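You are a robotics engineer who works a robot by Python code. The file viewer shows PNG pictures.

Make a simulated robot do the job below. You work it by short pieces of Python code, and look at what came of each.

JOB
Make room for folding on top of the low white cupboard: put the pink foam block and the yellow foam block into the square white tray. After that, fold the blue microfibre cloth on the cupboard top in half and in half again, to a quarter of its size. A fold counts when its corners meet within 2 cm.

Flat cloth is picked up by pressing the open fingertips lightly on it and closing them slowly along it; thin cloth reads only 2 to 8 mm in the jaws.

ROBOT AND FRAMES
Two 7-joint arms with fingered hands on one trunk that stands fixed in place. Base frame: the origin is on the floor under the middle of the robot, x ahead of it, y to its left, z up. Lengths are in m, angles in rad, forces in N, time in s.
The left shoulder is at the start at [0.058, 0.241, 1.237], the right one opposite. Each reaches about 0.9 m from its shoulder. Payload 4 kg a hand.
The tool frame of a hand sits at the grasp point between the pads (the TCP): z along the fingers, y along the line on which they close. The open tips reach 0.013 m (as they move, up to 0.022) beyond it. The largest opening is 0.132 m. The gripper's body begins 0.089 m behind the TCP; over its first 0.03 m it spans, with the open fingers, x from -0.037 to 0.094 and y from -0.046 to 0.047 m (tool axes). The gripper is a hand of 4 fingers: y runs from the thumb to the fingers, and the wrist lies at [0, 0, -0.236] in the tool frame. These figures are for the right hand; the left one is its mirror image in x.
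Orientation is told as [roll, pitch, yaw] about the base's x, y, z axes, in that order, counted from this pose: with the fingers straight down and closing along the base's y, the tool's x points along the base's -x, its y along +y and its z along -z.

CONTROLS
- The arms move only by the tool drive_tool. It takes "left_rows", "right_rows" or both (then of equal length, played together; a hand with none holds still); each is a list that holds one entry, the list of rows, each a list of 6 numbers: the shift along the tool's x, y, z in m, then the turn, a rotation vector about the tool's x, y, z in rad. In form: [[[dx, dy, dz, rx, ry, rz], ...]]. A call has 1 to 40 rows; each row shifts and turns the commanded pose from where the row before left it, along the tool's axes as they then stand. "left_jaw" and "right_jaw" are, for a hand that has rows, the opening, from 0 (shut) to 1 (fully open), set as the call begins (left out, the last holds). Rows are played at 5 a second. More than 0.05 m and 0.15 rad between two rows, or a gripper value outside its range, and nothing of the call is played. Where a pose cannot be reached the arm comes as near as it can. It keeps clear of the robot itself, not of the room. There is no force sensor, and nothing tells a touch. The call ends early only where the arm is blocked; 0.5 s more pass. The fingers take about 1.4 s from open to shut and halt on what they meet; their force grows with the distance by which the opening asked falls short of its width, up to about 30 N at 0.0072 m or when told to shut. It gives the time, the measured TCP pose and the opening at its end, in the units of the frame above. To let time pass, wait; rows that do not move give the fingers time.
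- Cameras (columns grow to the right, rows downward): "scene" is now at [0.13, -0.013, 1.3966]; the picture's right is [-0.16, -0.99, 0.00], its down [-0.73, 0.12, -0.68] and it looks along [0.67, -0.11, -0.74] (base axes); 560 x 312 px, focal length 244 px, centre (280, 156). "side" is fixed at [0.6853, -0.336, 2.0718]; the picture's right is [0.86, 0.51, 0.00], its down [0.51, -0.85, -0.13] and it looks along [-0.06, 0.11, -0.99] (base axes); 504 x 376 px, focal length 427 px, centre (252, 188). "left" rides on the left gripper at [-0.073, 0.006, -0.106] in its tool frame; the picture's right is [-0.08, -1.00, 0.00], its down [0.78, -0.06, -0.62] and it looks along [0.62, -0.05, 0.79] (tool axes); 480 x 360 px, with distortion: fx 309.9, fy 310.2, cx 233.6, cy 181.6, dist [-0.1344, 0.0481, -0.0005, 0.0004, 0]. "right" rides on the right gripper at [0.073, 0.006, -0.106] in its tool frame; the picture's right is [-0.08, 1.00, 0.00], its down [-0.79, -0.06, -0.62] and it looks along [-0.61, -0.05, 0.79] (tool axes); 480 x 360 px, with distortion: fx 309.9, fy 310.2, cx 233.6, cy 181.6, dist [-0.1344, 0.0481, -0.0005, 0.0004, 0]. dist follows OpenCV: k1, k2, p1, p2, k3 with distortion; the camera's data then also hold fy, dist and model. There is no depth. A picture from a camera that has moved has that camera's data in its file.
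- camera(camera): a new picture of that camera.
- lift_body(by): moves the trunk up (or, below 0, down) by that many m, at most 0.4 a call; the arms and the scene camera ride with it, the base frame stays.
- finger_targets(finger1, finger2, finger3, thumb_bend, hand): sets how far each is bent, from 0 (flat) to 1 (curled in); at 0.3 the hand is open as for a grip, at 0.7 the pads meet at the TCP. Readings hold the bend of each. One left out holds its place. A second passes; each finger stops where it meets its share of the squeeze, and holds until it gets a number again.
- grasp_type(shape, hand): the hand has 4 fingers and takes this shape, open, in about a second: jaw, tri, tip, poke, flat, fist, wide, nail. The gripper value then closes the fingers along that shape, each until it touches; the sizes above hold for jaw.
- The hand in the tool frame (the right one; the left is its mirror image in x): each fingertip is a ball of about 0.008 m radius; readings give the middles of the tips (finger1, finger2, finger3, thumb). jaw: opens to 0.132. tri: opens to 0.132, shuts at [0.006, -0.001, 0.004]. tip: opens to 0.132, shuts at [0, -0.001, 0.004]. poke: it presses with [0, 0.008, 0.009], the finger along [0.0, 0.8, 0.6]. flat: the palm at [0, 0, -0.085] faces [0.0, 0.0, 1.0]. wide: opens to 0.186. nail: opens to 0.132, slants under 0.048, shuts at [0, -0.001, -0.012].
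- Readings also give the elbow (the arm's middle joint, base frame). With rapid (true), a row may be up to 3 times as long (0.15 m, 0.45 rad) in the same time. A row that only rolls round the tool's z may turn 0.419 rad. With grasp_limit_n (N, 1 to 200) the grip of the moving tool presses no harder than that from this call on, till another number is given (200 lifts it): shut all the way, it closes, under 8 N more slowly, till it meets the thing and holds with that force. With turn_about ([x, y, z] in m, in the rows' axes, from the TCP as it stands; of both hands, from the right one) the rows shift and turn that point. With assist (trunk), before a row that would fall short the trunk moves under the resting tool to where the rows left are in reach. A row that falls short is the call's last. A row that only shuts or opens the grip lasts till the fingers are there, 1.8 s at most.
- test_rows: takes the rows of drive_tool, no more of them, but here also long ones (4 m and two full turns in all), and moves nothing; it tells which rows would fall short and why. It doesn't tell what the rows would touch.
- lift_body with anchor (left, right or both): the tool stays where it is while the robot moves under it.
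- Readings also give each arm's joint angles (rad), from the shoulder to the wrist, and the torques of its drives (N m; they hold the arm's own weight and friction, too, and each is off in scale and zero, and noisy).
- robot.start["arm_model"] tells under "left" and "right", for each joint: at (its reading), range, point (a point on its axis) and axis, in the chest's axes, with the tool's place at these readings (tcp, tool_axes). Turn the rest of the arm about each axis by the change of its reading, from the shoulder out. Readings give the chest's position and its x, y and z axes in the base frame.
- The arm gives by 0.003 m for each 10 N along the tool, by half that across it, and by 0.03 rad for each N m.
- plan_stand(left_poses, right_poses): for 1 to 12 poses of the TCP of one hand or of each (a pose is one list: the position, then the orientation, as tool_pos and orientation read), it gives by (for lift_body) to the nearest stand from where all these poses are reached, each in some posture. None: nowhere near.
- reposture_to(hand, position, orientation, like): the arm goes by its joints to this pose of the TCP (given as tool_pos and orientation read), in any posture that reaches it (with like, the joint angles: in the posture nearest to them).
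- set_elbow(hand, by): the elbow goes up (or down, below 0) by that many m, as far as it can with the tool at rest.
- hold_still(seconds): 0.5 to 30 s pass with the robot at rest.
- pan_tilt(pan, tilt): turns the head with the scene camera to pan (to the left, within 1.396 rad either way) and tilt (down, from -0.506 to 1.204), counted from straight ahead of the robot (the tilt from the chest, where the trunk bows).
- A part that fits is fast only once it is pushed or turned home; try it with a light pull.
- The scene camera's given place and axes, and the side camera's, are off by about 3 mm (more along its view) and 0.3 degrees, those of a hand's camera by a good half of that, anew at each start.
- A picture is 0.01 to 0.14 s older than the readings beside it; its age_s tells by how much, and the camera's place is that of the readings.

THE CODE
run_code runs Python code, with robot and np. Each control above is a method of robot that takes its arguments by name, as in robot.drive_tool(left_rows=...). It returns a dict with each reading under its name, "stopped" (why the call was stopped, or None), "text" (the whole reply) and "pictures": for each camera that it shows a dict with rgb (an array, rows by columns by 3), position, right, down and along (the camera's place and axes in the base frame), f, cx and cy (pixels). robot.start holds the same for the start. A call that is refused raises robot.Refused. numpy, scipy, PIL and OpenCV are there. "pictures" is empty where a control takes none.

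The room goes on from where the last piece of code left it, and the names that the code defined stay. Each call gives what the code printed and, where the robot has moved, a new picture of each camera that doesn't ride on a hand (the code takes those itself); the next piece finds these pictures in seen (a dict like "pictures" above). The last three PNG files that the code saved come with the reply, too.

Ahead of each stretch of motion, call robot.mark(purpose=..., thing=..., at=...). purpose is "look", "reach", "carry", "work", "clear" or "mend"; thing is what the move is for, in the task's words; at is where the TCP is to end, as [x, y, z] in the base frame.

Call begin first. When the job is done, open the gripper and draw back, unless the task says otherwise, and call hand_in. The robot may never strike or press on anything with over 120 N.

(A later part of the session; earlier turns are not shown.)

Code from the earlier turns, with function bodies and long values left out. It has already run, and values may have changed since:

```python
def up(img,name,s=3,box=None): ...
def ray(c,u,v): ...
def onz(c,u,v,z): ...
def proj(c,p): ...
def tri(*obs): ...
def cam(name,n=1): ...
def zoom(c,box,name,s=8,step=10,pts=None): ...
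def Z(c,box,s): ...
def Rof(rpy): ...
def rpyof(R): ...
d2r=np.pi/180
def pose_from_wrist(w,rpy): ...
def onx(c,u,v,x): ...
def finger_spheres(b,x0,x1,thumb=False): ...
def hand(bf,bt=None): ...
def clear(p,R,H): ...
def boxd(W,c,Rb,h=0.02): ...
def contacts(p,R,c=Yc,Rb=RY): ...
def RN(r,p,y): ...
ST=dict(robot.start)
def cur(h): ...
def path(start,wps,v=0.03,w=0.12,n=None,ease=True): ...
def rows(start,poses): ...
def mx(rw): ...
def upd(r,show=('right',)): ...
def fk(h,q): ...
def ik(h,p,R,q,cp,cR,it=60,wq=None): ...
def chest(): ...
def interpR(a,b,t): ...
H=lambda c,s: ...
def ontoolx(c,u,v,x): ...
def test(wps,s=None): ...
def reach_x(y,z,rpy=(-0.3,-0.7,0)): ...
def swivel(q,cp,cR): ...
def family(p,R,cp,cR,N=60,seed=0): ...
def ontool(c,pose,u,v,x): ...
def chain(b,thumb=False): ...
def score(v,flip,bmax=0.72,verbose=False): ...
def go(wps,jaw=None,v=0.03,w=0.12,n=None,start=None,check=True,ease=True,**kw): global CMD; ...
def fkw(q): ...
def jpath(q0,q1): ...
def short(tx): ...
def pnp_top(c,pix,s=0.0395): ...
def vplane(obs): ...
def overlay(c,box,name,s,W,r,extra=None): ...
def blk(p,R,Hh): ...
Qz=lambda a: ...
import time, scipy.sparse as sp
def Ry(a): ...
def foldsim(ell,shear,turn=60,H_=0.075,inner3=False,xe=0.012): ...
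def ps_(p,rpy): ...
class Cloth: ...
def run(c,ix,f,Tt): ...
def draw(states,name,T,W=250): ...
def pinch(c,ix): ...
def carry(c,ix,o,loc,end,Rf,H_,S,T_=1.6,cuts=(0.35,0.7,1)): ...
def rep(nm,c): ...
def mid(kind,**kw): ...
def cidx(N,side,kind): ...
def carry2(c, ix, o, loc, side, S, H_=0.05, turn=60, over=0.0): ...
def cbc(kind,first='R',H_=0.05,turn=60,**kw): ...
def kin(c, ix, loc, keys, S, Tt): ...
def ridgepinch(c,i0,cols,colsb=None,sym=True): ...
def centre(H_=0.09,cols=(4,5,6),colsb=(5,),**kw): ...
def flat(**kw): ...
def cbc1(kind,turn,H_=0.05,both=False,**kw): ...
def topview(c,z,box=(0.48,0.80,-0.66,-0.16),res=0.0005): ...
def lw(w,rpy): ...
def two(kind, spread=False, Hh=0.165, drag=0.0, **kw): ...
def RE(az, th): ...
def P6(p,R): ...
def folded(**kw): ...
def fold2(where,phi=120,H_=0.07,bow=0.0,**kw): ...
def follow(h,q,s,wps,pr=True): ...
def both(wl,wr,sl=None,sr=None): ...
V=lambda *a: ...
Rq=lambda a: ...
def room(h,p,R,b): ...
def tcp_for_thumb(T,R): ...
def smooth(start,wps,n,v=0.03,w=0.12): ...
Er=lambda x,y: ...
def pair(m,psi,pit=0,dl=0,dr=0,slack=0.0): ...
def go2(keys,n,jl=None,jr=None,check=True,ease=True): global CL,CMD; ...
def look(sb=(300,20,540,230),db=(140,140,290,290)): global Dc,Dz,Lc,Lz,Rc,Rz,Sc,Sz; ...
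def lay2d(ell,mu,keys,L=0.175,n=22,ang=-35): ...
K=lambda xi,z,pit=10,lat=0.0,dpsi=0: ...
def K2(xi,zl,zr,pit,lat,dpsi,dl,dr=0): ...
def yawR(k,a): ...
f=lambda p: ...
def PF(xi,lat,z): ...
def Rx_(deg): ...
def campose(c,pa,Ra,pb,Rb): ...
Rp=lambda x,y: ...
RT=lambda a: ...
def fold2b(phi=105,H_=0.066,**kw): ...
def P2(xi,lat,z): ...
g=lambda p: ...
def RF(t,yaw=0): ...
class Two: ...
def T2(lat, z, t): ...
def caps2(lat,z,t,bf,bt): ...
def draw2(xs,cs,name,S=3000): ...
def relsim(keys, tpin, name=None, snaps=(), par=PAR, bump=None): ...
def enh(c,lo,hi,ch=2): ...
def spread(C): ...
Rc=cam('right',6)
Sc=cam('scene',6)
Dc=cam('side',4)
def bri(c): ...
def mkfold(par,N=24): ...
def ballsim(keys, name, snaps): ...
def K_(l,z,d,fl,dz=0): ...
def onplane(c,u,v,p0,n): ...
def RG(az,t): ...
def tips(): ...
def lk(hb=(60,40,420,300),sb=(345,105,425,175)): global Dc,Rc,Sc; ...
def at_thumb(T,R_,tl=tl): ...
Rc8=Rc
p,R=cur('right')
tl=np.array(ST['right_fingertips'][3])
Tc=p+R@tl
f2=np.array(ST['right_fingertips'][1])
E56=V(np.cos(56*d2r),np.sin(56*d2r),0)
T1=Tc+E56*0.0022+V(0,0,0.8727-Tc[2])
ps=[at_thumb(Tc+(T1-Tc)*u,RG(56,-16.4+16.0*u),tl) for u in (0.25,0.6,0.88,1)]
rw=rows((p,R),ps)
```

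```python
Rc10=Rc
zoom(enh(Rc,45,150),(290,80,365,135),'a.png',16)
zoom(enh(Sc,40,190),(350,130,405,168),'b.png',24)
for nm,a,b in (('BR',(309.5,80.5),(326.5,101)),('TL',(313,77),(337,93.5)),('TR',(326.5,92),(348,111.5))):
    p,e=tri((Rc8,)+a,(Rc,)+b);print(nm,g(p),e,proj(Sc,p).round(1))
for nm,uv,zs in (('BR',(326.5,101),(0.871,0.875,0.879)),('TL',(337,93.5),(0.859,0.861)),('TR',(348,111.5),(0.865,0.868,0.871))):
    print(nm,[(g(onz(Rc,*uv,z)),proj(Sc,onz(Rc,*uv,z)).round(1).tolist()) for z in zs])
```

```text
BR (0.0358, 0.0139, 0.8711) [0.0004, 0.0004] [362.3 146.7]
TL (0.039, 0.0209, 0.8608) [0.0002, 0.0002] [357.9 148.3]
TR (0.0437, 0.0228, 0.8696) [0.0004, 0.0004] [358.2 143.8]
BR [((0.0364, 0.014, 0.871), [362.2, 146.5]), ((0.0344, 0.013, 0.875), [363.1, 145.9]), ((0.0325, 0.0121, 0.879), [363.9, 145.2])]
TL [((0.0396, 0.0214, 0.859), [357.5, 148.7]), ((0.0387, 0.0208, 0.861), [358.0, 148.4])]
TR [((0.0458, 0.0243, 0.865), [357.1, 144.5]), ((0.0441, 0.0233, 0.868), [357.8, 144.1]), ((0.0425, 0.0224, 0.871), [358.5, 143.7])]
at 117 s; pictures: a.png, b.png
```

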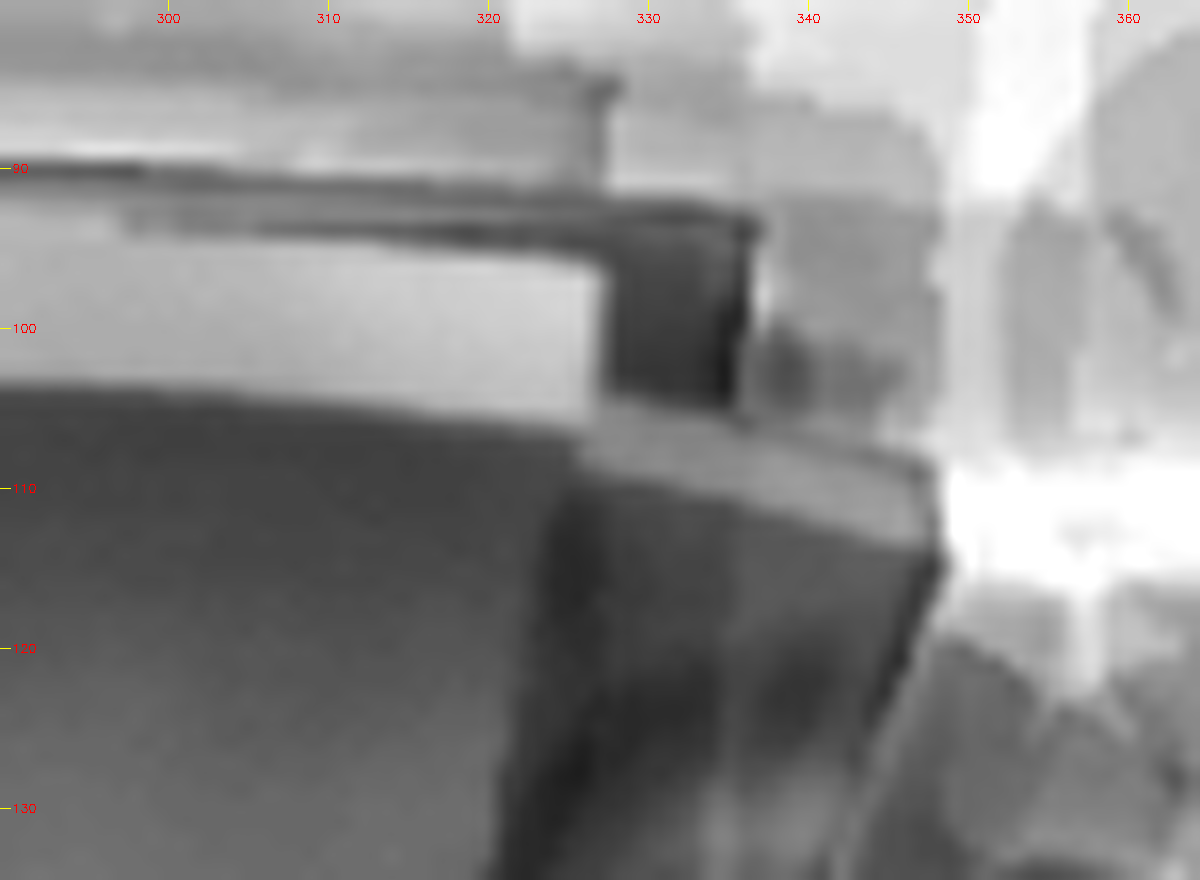

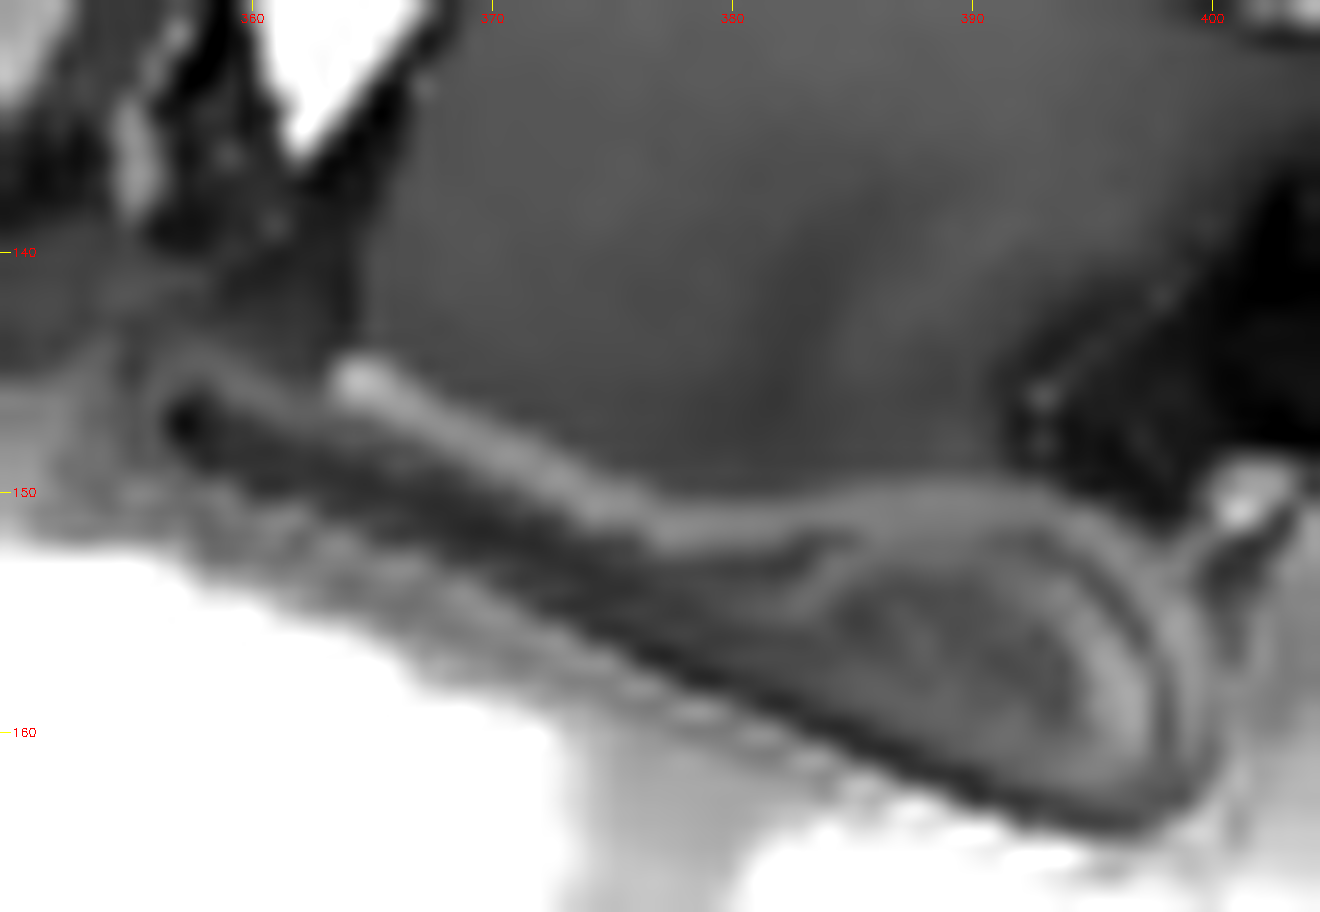

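```python
p,R=cur('right');tl=np.array(ST['right_fingertips'][3]);Tc=p+R@tl;print(tl,g(Tc))
Tc=Tc+V(0,0,-0.0005)
robot.mark(purpose='reach',thing='blue microfibre cloth',at=[float(a) for a in p])
ps=[at_thumb(Tc,RG(56,t),tl) for t in (-5,-12,-17)]
r=upd(robot.drive_tool(right_rows=[rows((p,R),ps)]))
s=ps[-1]
tl2=V(0,-0.0297,0.0032);fl2=V(0,0.0273,0.005)
ps=[at_thumb(Tc,RG(56,-17),(tl+tl2)/2)]+[at_thumb(Tc,RG(56,t),tl2) for t in (-17,-17,-15,-10,-5,-2.5)]
print([g(ps[-1][0]+ps[-1][1]@(fl2+V(x,0,0))) for x in (0.023,0,-0.023)])
r=upd(robot.drive_tool(right_rows=[rows(s,ps)],right_jaw=0.31));CMD=ps[-1]
print(tips())
lk()
```

```text
[ 0.0002 -0.0318  0.0032] (0.0482, -0.0558, 0.8757)
t 118.3 stopped None
right [0.5753, -0.2878, 0.8882] [ 17.1  -0.1 -33.8] gap 0.0826 bend [0.37, 0.44, 0.37, 0.56] 
  q [2.613, 1.089, 0.806, 1.983, -1.265, -1.045, -0.262] elbow [0.2894, -0.5344, 1.1816] 
  tq [10.98, -6.35, 6.34, -2.43, 0.22, 0.48, -0.09]
[(0.0323, 0.0037, 0.8759), (0.0551, 0.0008, 0.8759), (0.078, -0.002, 0.8759)]
t 120.1 stopped None
right [0.5756, -0.2882, 0.879] [  2.7   0.1 -33.7] gap 0.0311 bend [0.58, 0.63, 0.57, 0.64] 
  q [2.592, 0.88, 0.78, 1.89, -1.227, -1.185, -0.199] elbow [0.3372, -0.4932, 1.2157] 
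  tq [13.29, -3.79, 5.56, -2.38, -0.01, 0.09, -0.05]
[(0.0334, 0.0063, 0.8765), (0.0559, -0.0059, 0.8756), (0.08, 0.002, 0.8766), (0.0512, -0.0413, 0.8761)]
at 120 s; pictures: scene, side, a.png, b.png, c.png
```

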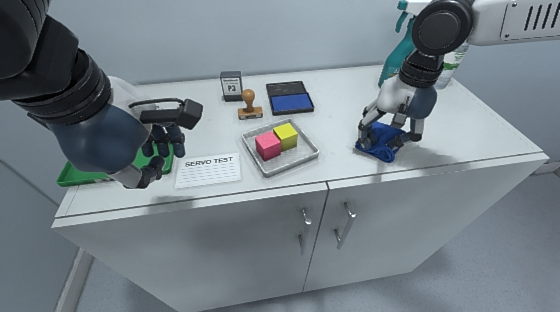

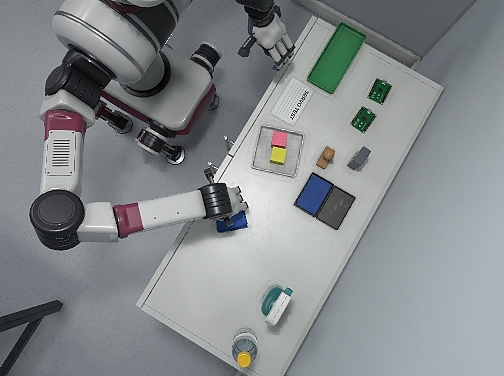

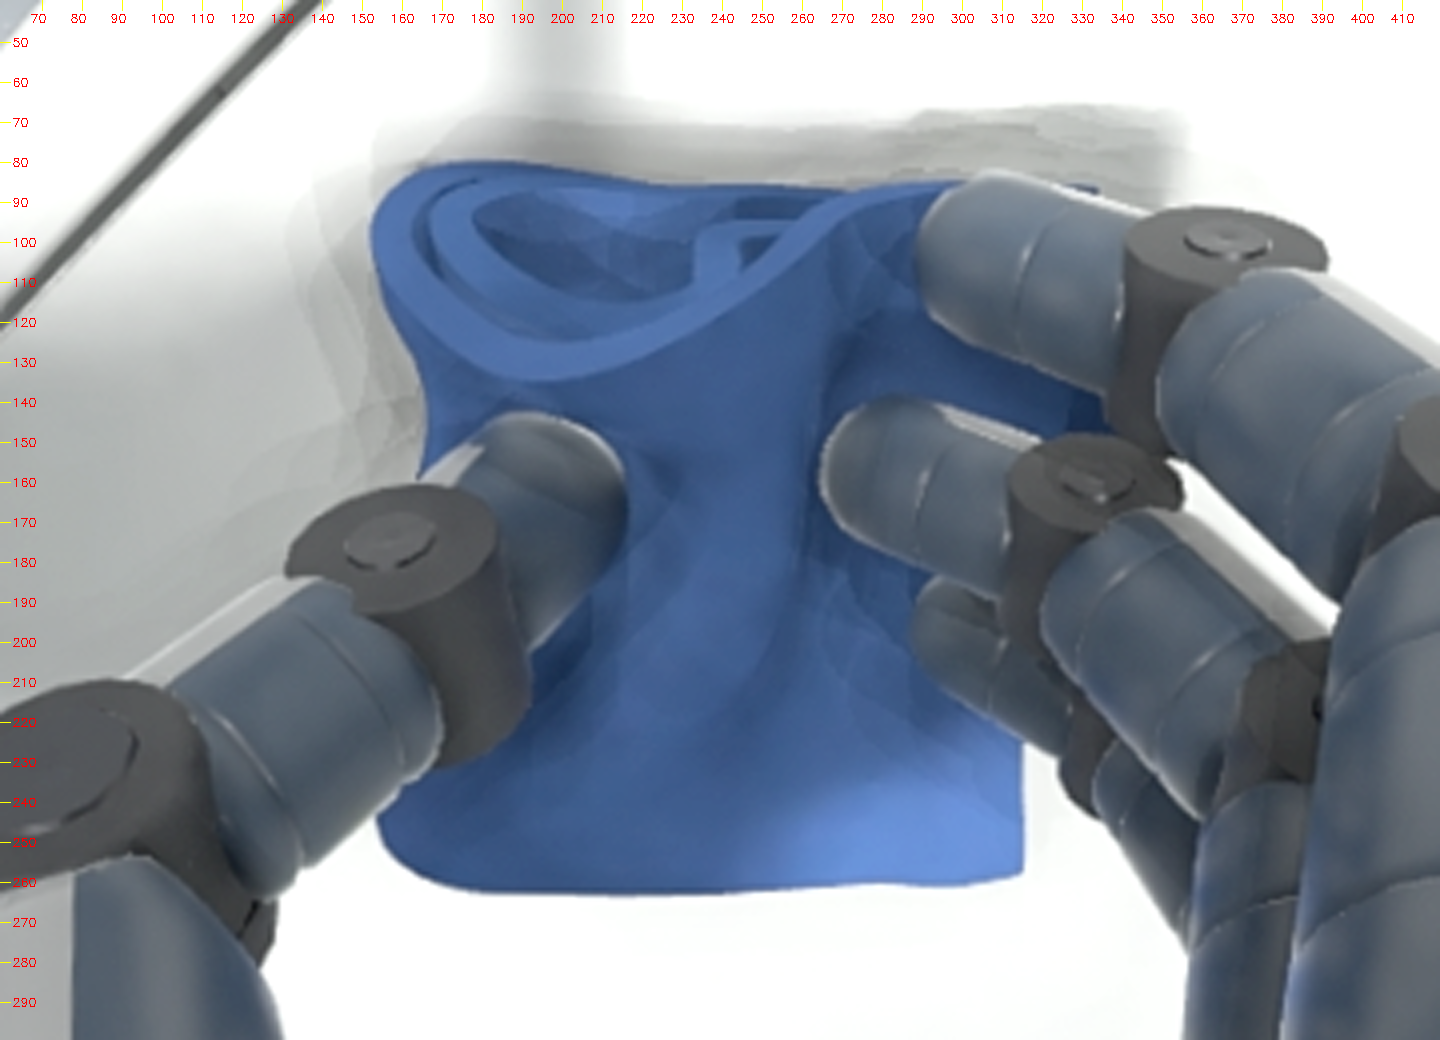

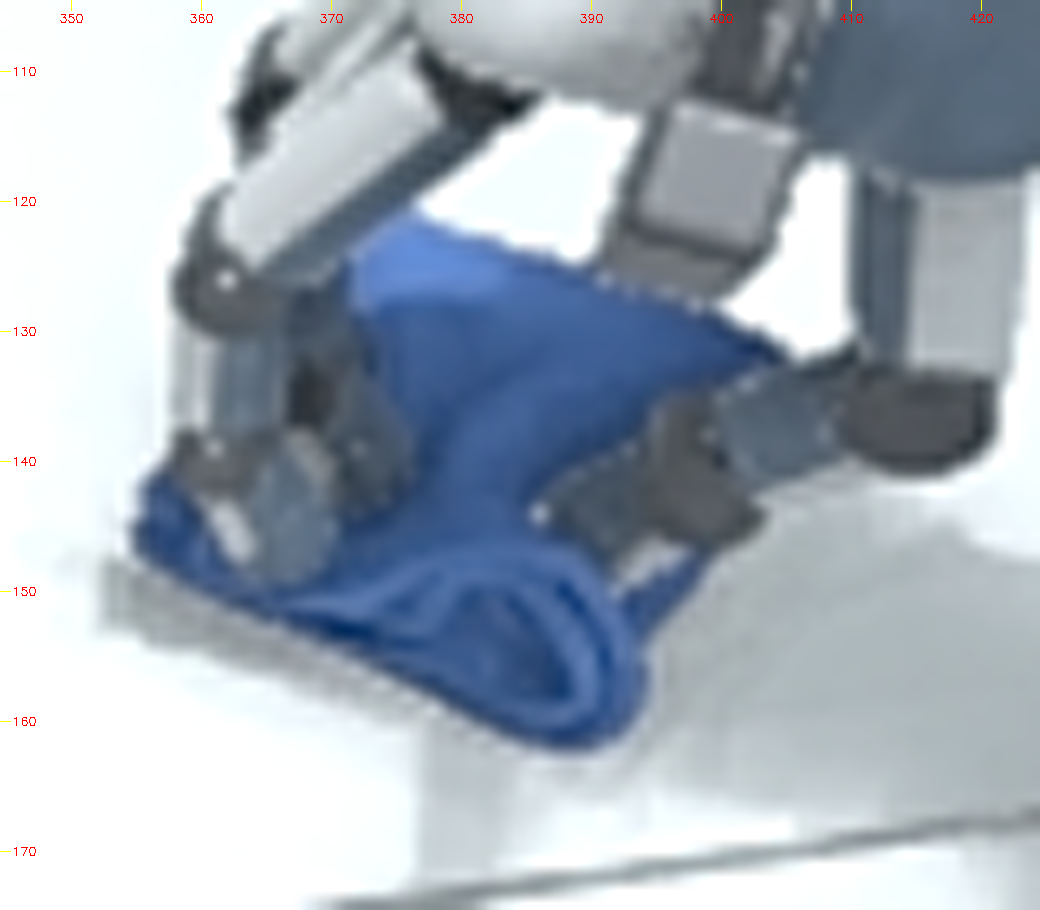

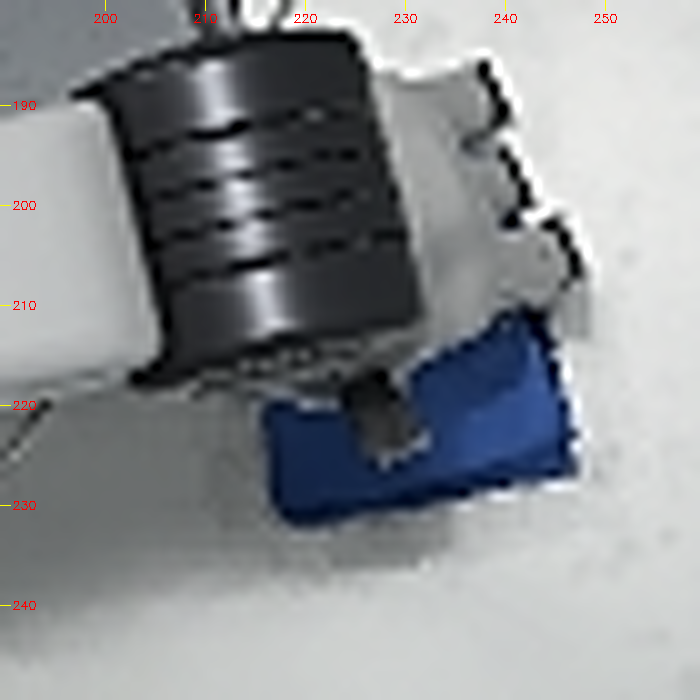

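```python
Rc11=Rc
zoom(enh(Rc,45,150),(140,70,350,170),'a.png',7)
zoom(enh(Sc,40,190),(348,125,408,168),'b.png',22)
print(ST['right_fingertips'])
for uv in ((185,79.5),(230,85),(270,86.5),(333,86.5)): print(g(onz(Rc,*uv,0.857)))
for uv in ((355,146.5),(365,151.5),(375,156),(387,162)): print(g(onz(Sc,*uv,0.857)))
for uv in ((247.5,226.5),(219,232),(216,220),(242.5,210.5)): print('side',g(onz(Dc,*uv,0.867)))
```

```text
[[0.0233, 0.029, 0.0039], [-0.0005, 0.0195, 0.0043], [-0.0235, 0.0302, 0.0038], [0.0, -0.0162, 0.0021]]
(0.0226, -0.0416, 0.857)
(0.0291, -0.0234, 0.857)
(0.0334, -0.0066, 0.857)
(0.039, 0.0212, 0.857)
(0.0469, 0.0267, 0.857)
(0.0379, 0.0044, 0.857)
(0.0307, -0.017, 0.857)
(0.0207, -0.0417, 0.857)
side (0.1281, -0.0051, 0.867)
side (0.0984, -0.0809, 0.867)
side (0.0653, -0.0704, 0.867)
side (0.0824, 0.0069, 0.867)
at 120 s; pictures: a.png, b.png
```

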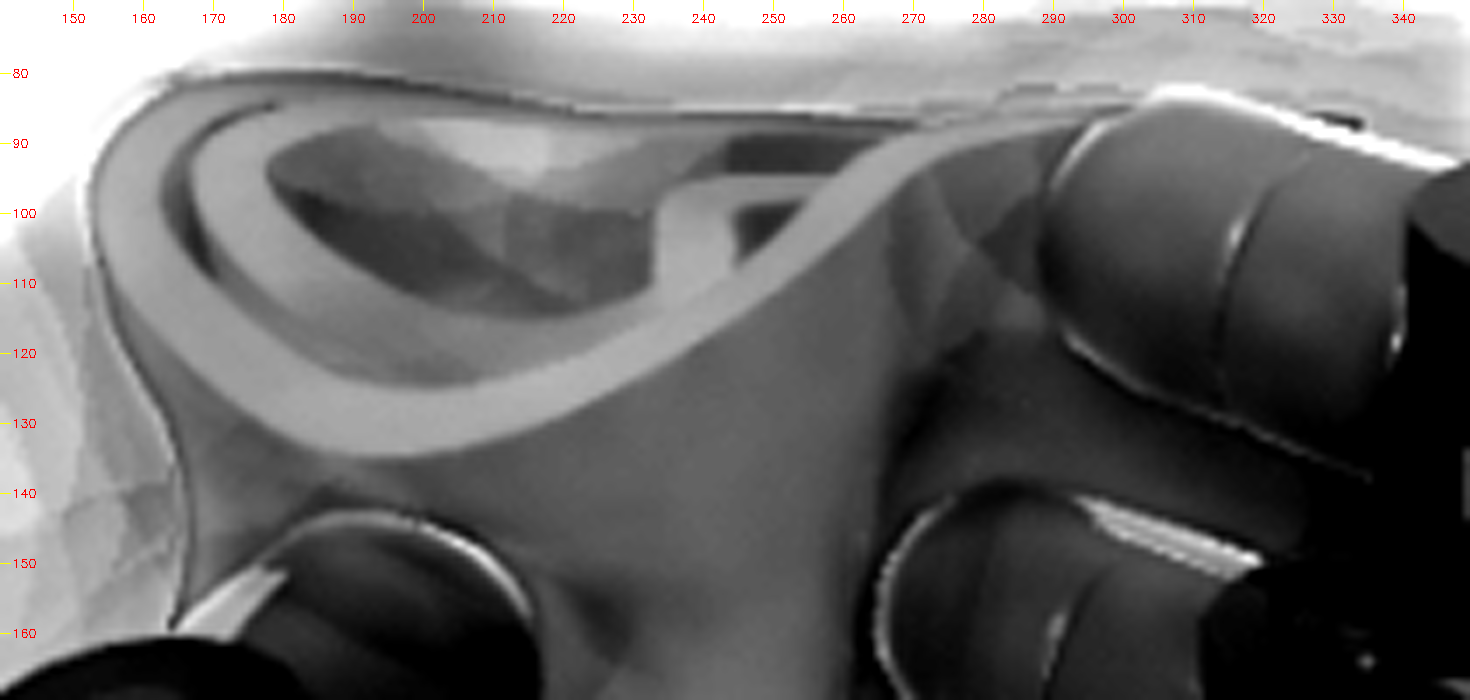

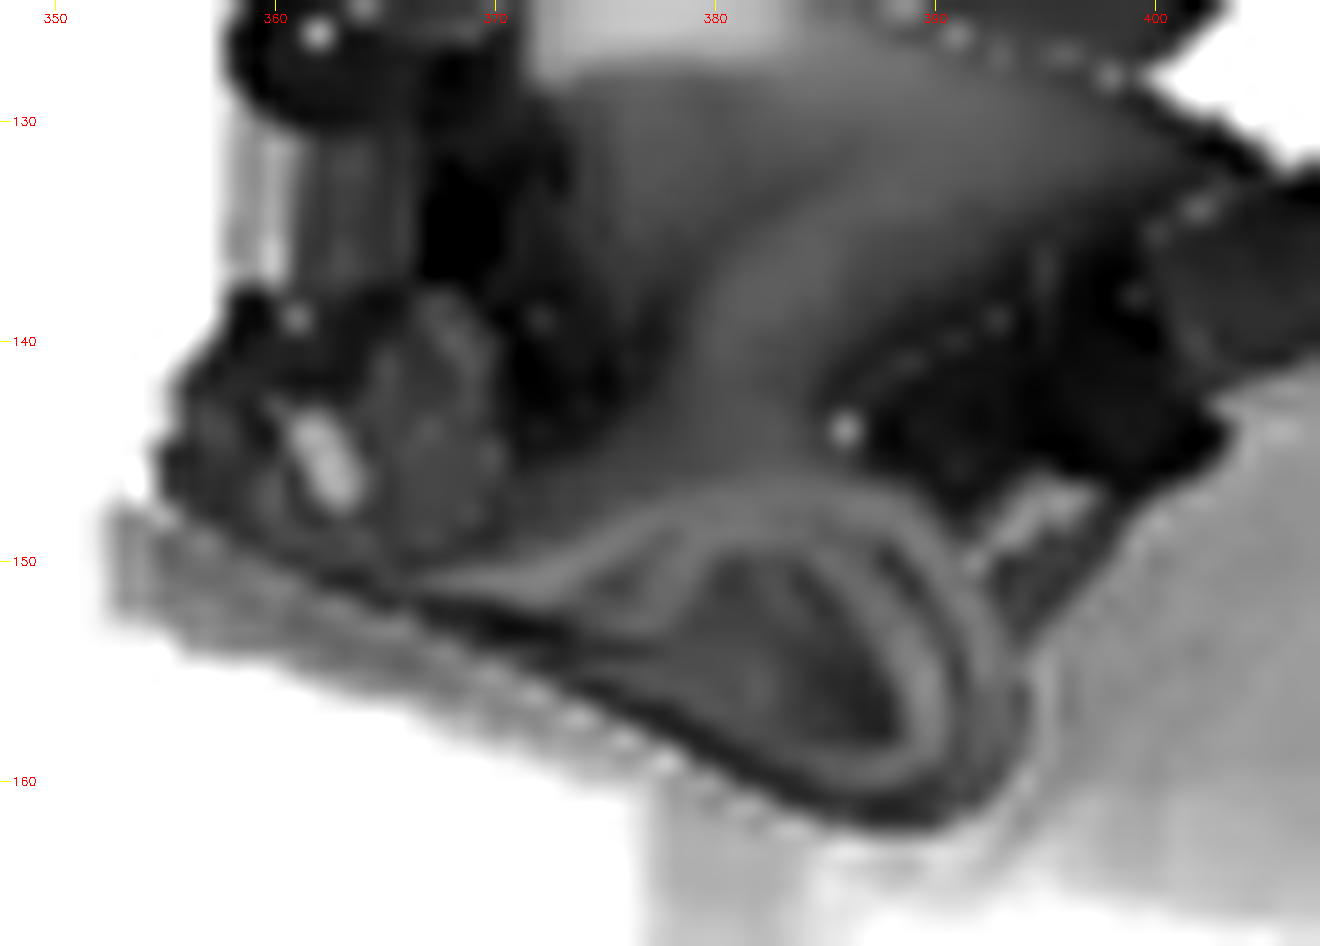

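```python
p,R=cur('right');fl=(np.array(ST['right_fingertips'][0])+np.array(ST['right_fingertips'][2]))/2;Fc=p+R@fl;print(g(Fc))
ps=[at_thumb(Fc+E56*0.003*u+V(0,0,-0.0005*u),RG(56,-2.7+26*u),fl) for u in (0.2,0.5,0.8,1)]
rw=rows((p,R),ps);print(mx(rw),[round(room('right',a,b,0.58)[0],4) for a,b in ps])
robot.mark(purpose='reach',thing='blue microfibre cloth',at=[float(a) for a in ps[-1][0]])
r=upd(robot.drive_tool(right_rows=[rw]));CMD=ps[-1]
print(tips())
time.sleep(0.5)
lk()
```

```text
(0.0567, 0.0042, 0.8765)
(4, np.float64(0.004), np.float64(0.136)) [np.float64(0.0124), np.float64(0.0125), np.float64(0.0126), np.float64(0.0127)]
t 121.7 stopped None
right [0.5799, -0.2831, 0.8918] [-23.5   0.1 -34.1] gap 0.0271 bend [0.58, 0.63, 0.57, 0.65] 
  q [2.531, 0.513, 0.754, 1.648, -1.107, -1.511, -0.168] elbow [0.4055, -0.3888, 1.2361] 
  tq [15.93, -0.8, 4.52, -3.19, -0.02, -0.37, -0.06]
[(0.0341, 0.0073, 0.8759), (0.0567, -0.004, 0.8797), (0.0798, 0.0024, 0.8756), (0.0521, -0.0375, 0.8959)]
at 122 s; pictures: scene, side, a.png, b.png, c.png
```

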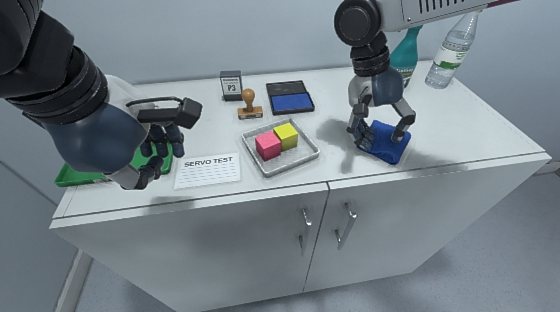

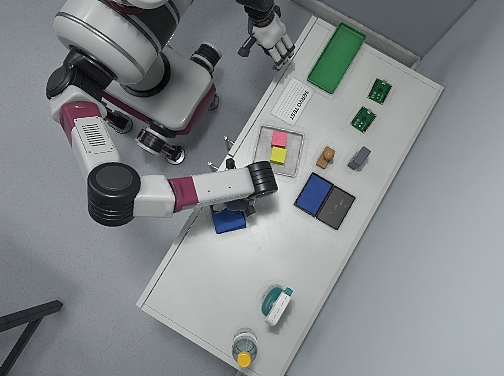

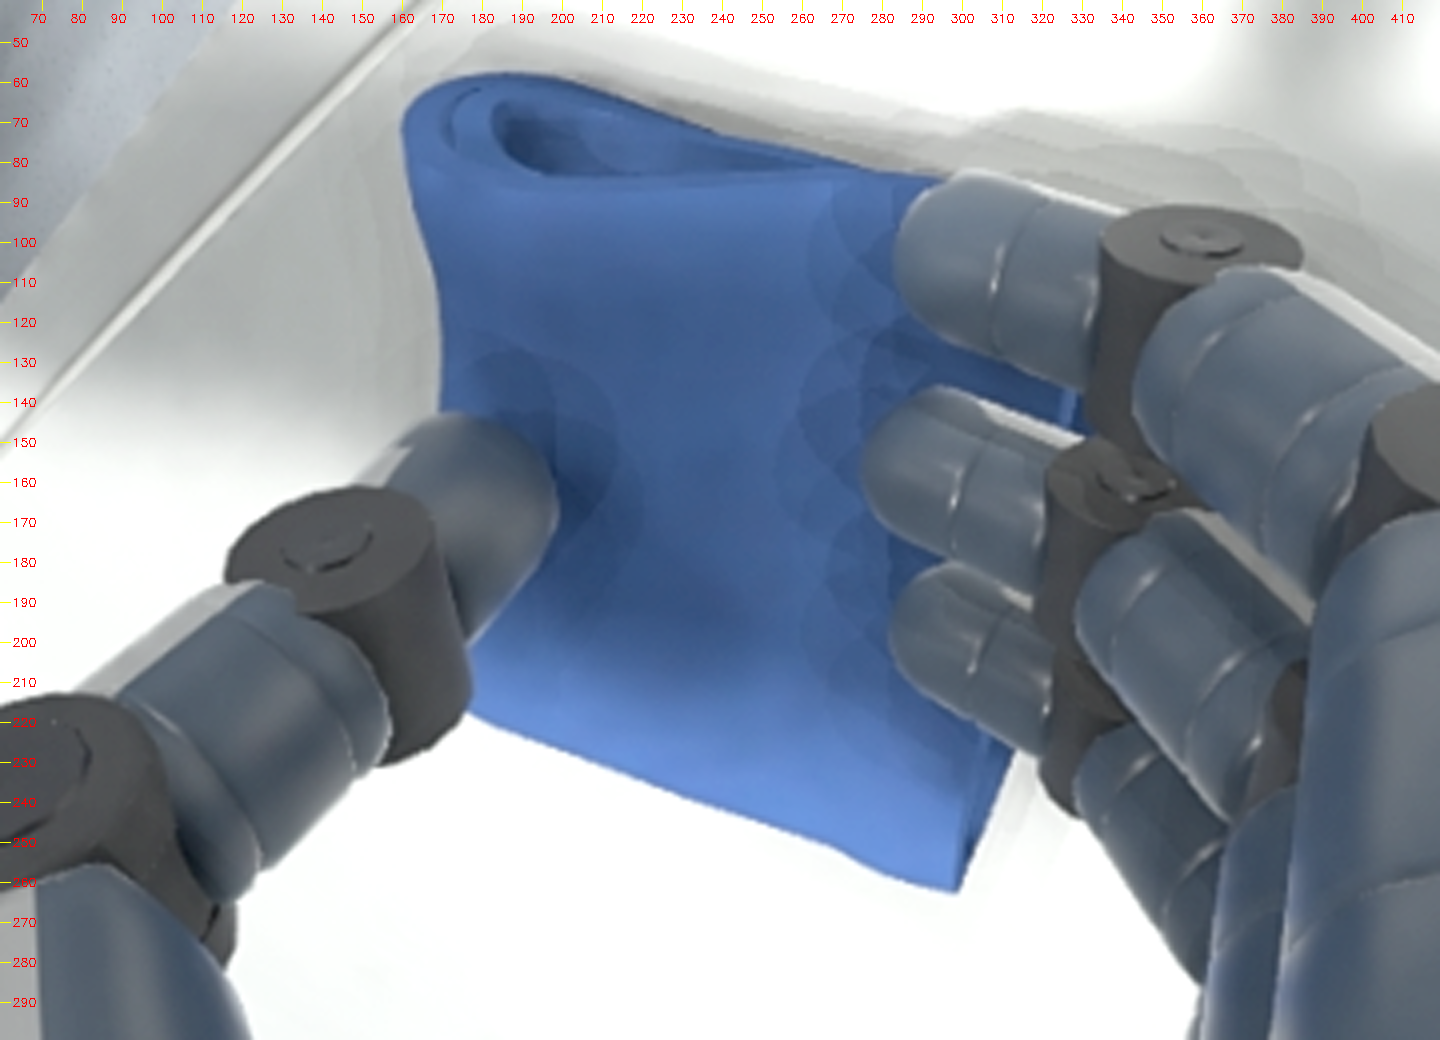

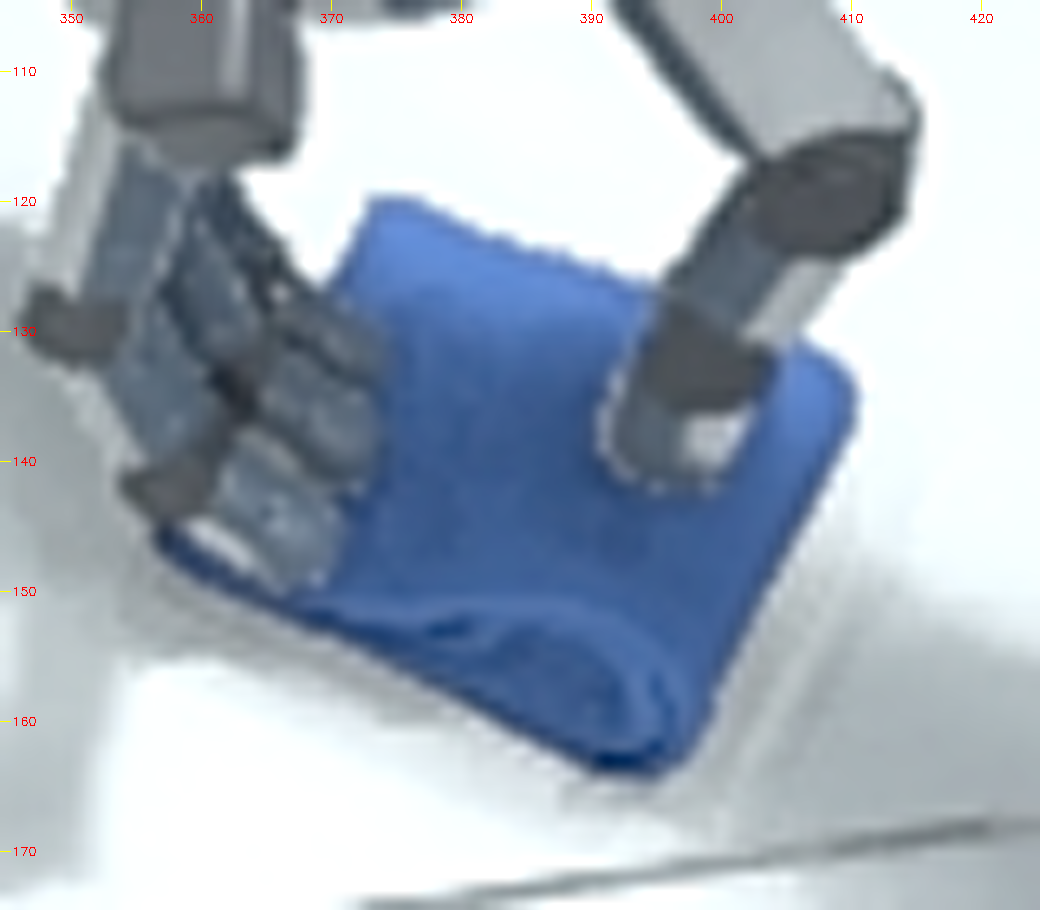

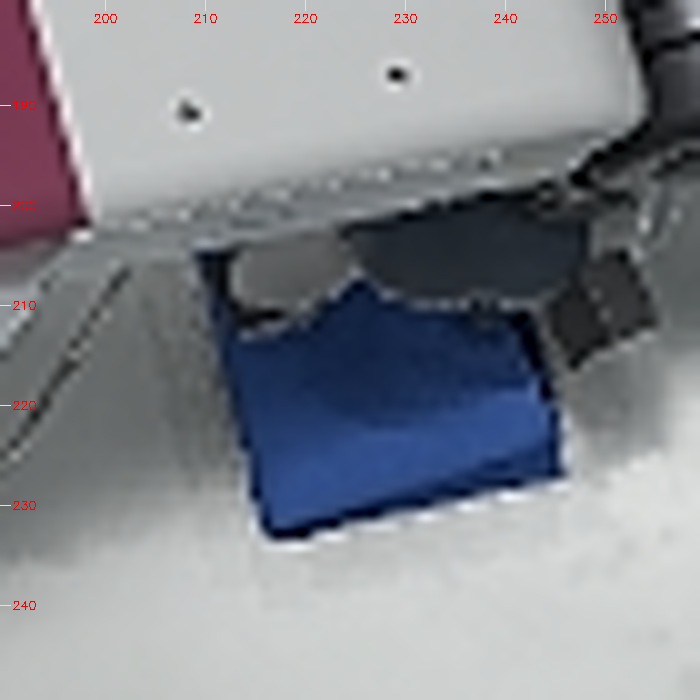

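```python
p,R=cur('right');fl=(np.array(ST['right_fingertips'][0])+np.array(ST['right_fingertips'][2]))/2;Fc=p+R@fl;print(g(Fc))
F1=Fc+E56*0.008;F1[2]=0.8735
ps=[at_thumb(Fc+(F1-Fc)*u,RG(56,23.5-7*u),fl) for u in (0.35,0.75,1)]
robot.mark(purpose='reach',thing='blue microfibre cloth',at=[float(a) for a in ps[-1][0]])
r=upd(robot.drive_tool(right_rows=[rows((p,R),ps)]));CMD=ps[-1]
print(tips())
r=upd(robot.finger_targets(finger1=0.66,finger2=0.66,finger3=0.66,thumb_bend=0.70,hand='right'))
print(tips(),ST['right_fingertips'])
time.sleep(0.5)
lk()
```

```text
(0.057, 0.0049, 0.8758)
t 123.2 stopped None
right [0.5815, -0.2781, 0.8866] [-16.5  -0.3 -33.9] gap 0.0399 bend [0.58, 0.58, 0.58, 0.58] 
  q [2.548, 0.583, 0.766, 1.709, -1.133, -1.41, -0.161] elbow [0.3971, -0.4127, 1.2356] 
  tq [15.17, -1.54, 4.82, -3.14, -0.05, 0.02, -0.13]
[(0.0335, 0.0141, 0.8736), (0.0566, 0.0108, 0.8745), (0.0801, 0.009, 0.8743), (0.0505, -0.0433, 0.8917)]
t 124.5 stopped None
right [0.5815, -0.2781, 0.8862] [-16.7  -0.3 -33.9] gap 0.0204 bend [0.66, 0.66, 0.66, 0.7] 
  q [2.548, 0.583, 0.766, 1.707, -1.133, -1.41, -0.161] elbow [0.3971, -0.4127, 1.2356] 
  tq [14.91, -2.27, 4.61, -3.29, 0.05, -0.28, -0.09]
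[(0.0323, 0.0014, 0.8766), (0.0552, -0.0015, 0.8772), (0.0782, -0.0039, 0.8775), (0.0524, -0.0254, 0.886)] [[0.0232, 0.0146, 0.0055], [0.0001, 0.0143, 0.0051], [-0.023, 0.0146, 0.0048], [0.0, -0.0112, 0.0036]]
at 124 s; pictures: scene, side, a.png, b.png, c.png
```

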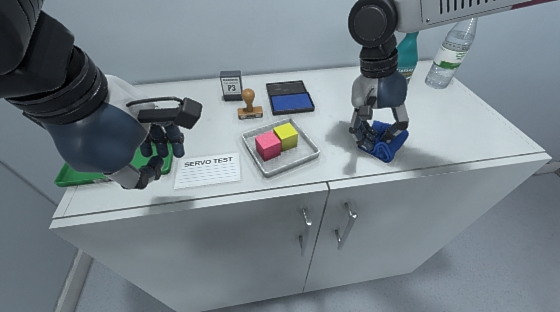

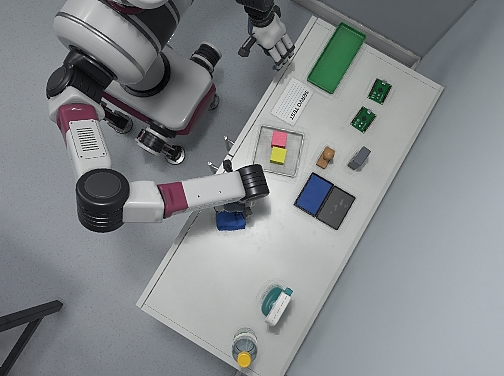

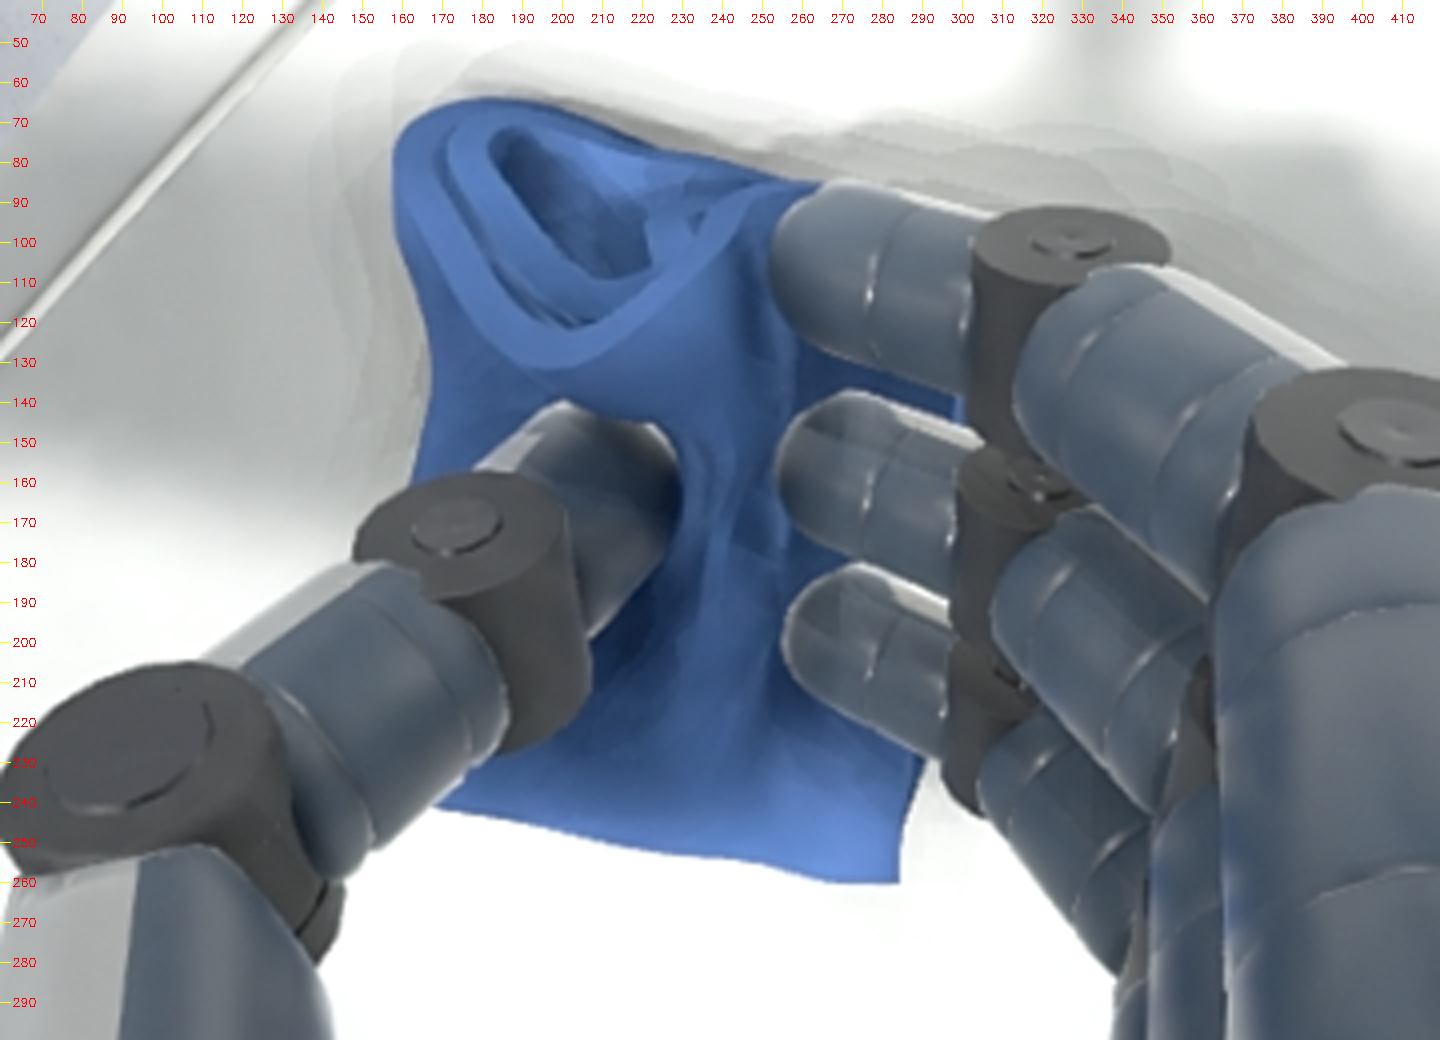

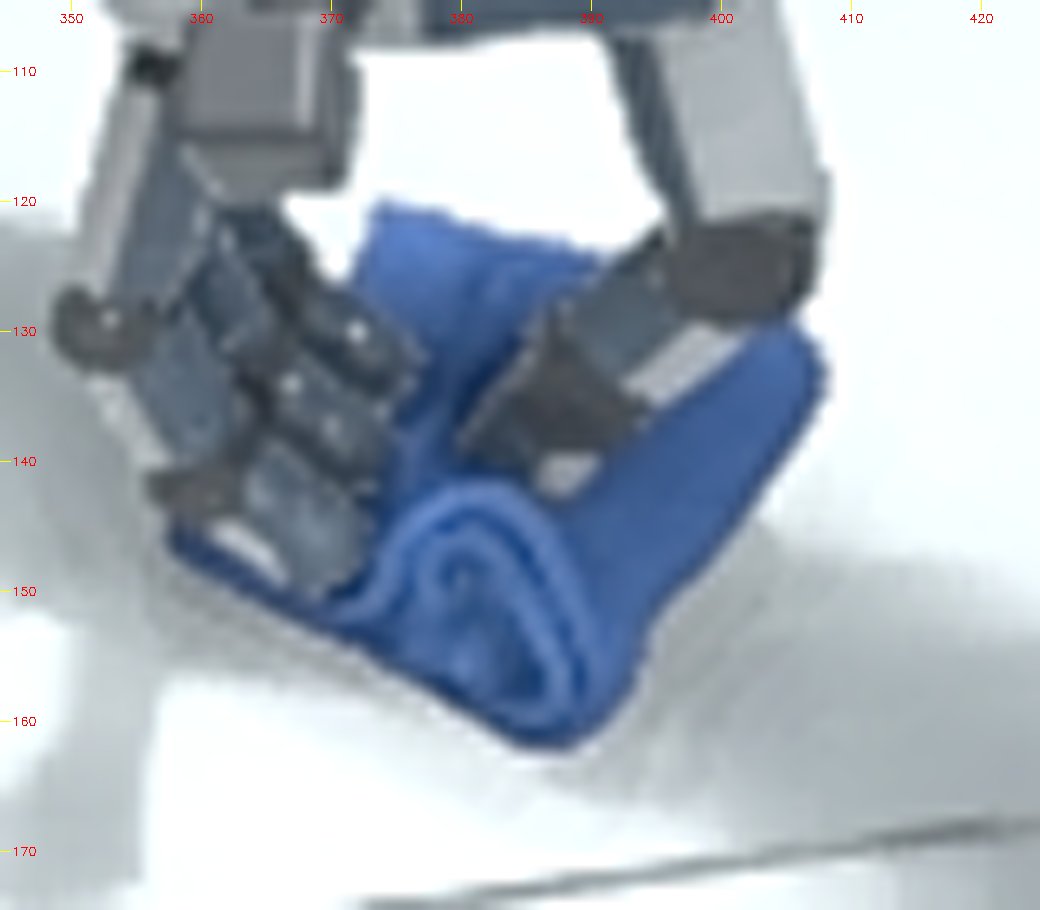

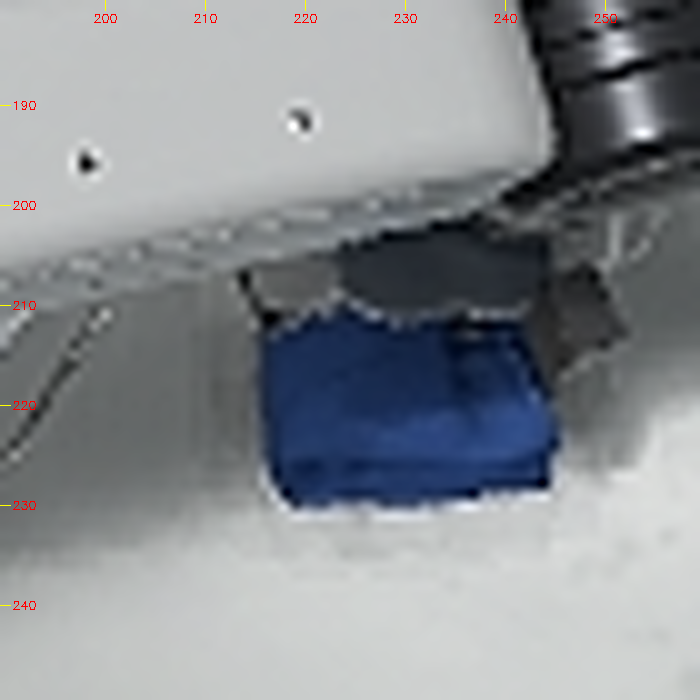

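```python
robot.mark(purpose='mend',thing='blue microfibre cloth',at=[float(a) for a in cur('right')[0]])
r=upd(robot.finger_targets(finger1=0.66,finger2=0.66,finger3=0.66,thumb_bend=0.585,hand='right'))
p,R=cur('right');fl=np.array(ST['right_fingertips'][:3]).mean(0);Fc=p+R@fl;print(g(Fc))
F1=Fc+E56*0.0025;F1[2]=0.8762
ps=[at_thumb(Fc+(F1-Fc)*u,RG(56,16.7+18.5*u),fl) for u in (0.3,0.72,1)]
print([round(room('right',a,b,0.66)[0],4) for a,b in ps],short(robot.test_rows(right_rows=[rows((p,R),ps)])['text']))
r=upd(robot.drive_tool(right_rows=[rows((p,R),ps)]));CMD=ps[-1]
print(tips())
lk()
```

```text
t 125.6 stopped None
right [0.5815, -0.278, 0.8862] [-16.7  -0.3 -33.9] gap 0.0342 bend [0.66, 0.66, 0.66, 0.58] 
  q [2.548, 0.583, 0.766, 1.707, -1.133, -1.41, -0.161] elbow [0.3971, -0.4127, 1.2356] 
  tq [15.18, -1.79, 4.63, -3.3, 0.01, -0.31, -0.11]
(0.0552, -0.0013, 0.8771)
[np.float64(0.0139), np.float64(0.0135), np.float64(0.0133)] every row is in reach
t 127.3 stopped None
right [0.5853, -0.2737, 0.8868] [-35.    0.2 -34.1] gap 0.0347 bend [0.66, 0.66, 0.66, 0.58] 
  q [2.419, 0.349, 0.74, 1.471, -1.08, -1.655, -0.195] elbow [0.4394, -0.3395, 1.2199] 
  tq [16.89, 0.86, 3.45, -3.24, -0.09, -0.52, -0.06]
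[(0.0332, 0.0036, 0.874), (0.0563, 0.001, 0.8749), (0.0796, -0.0012, 0.8745), (0.0517, -0.0341, 0.9)]
at 127 s; pictures: scene, side, a.png, b.png, c.png
```

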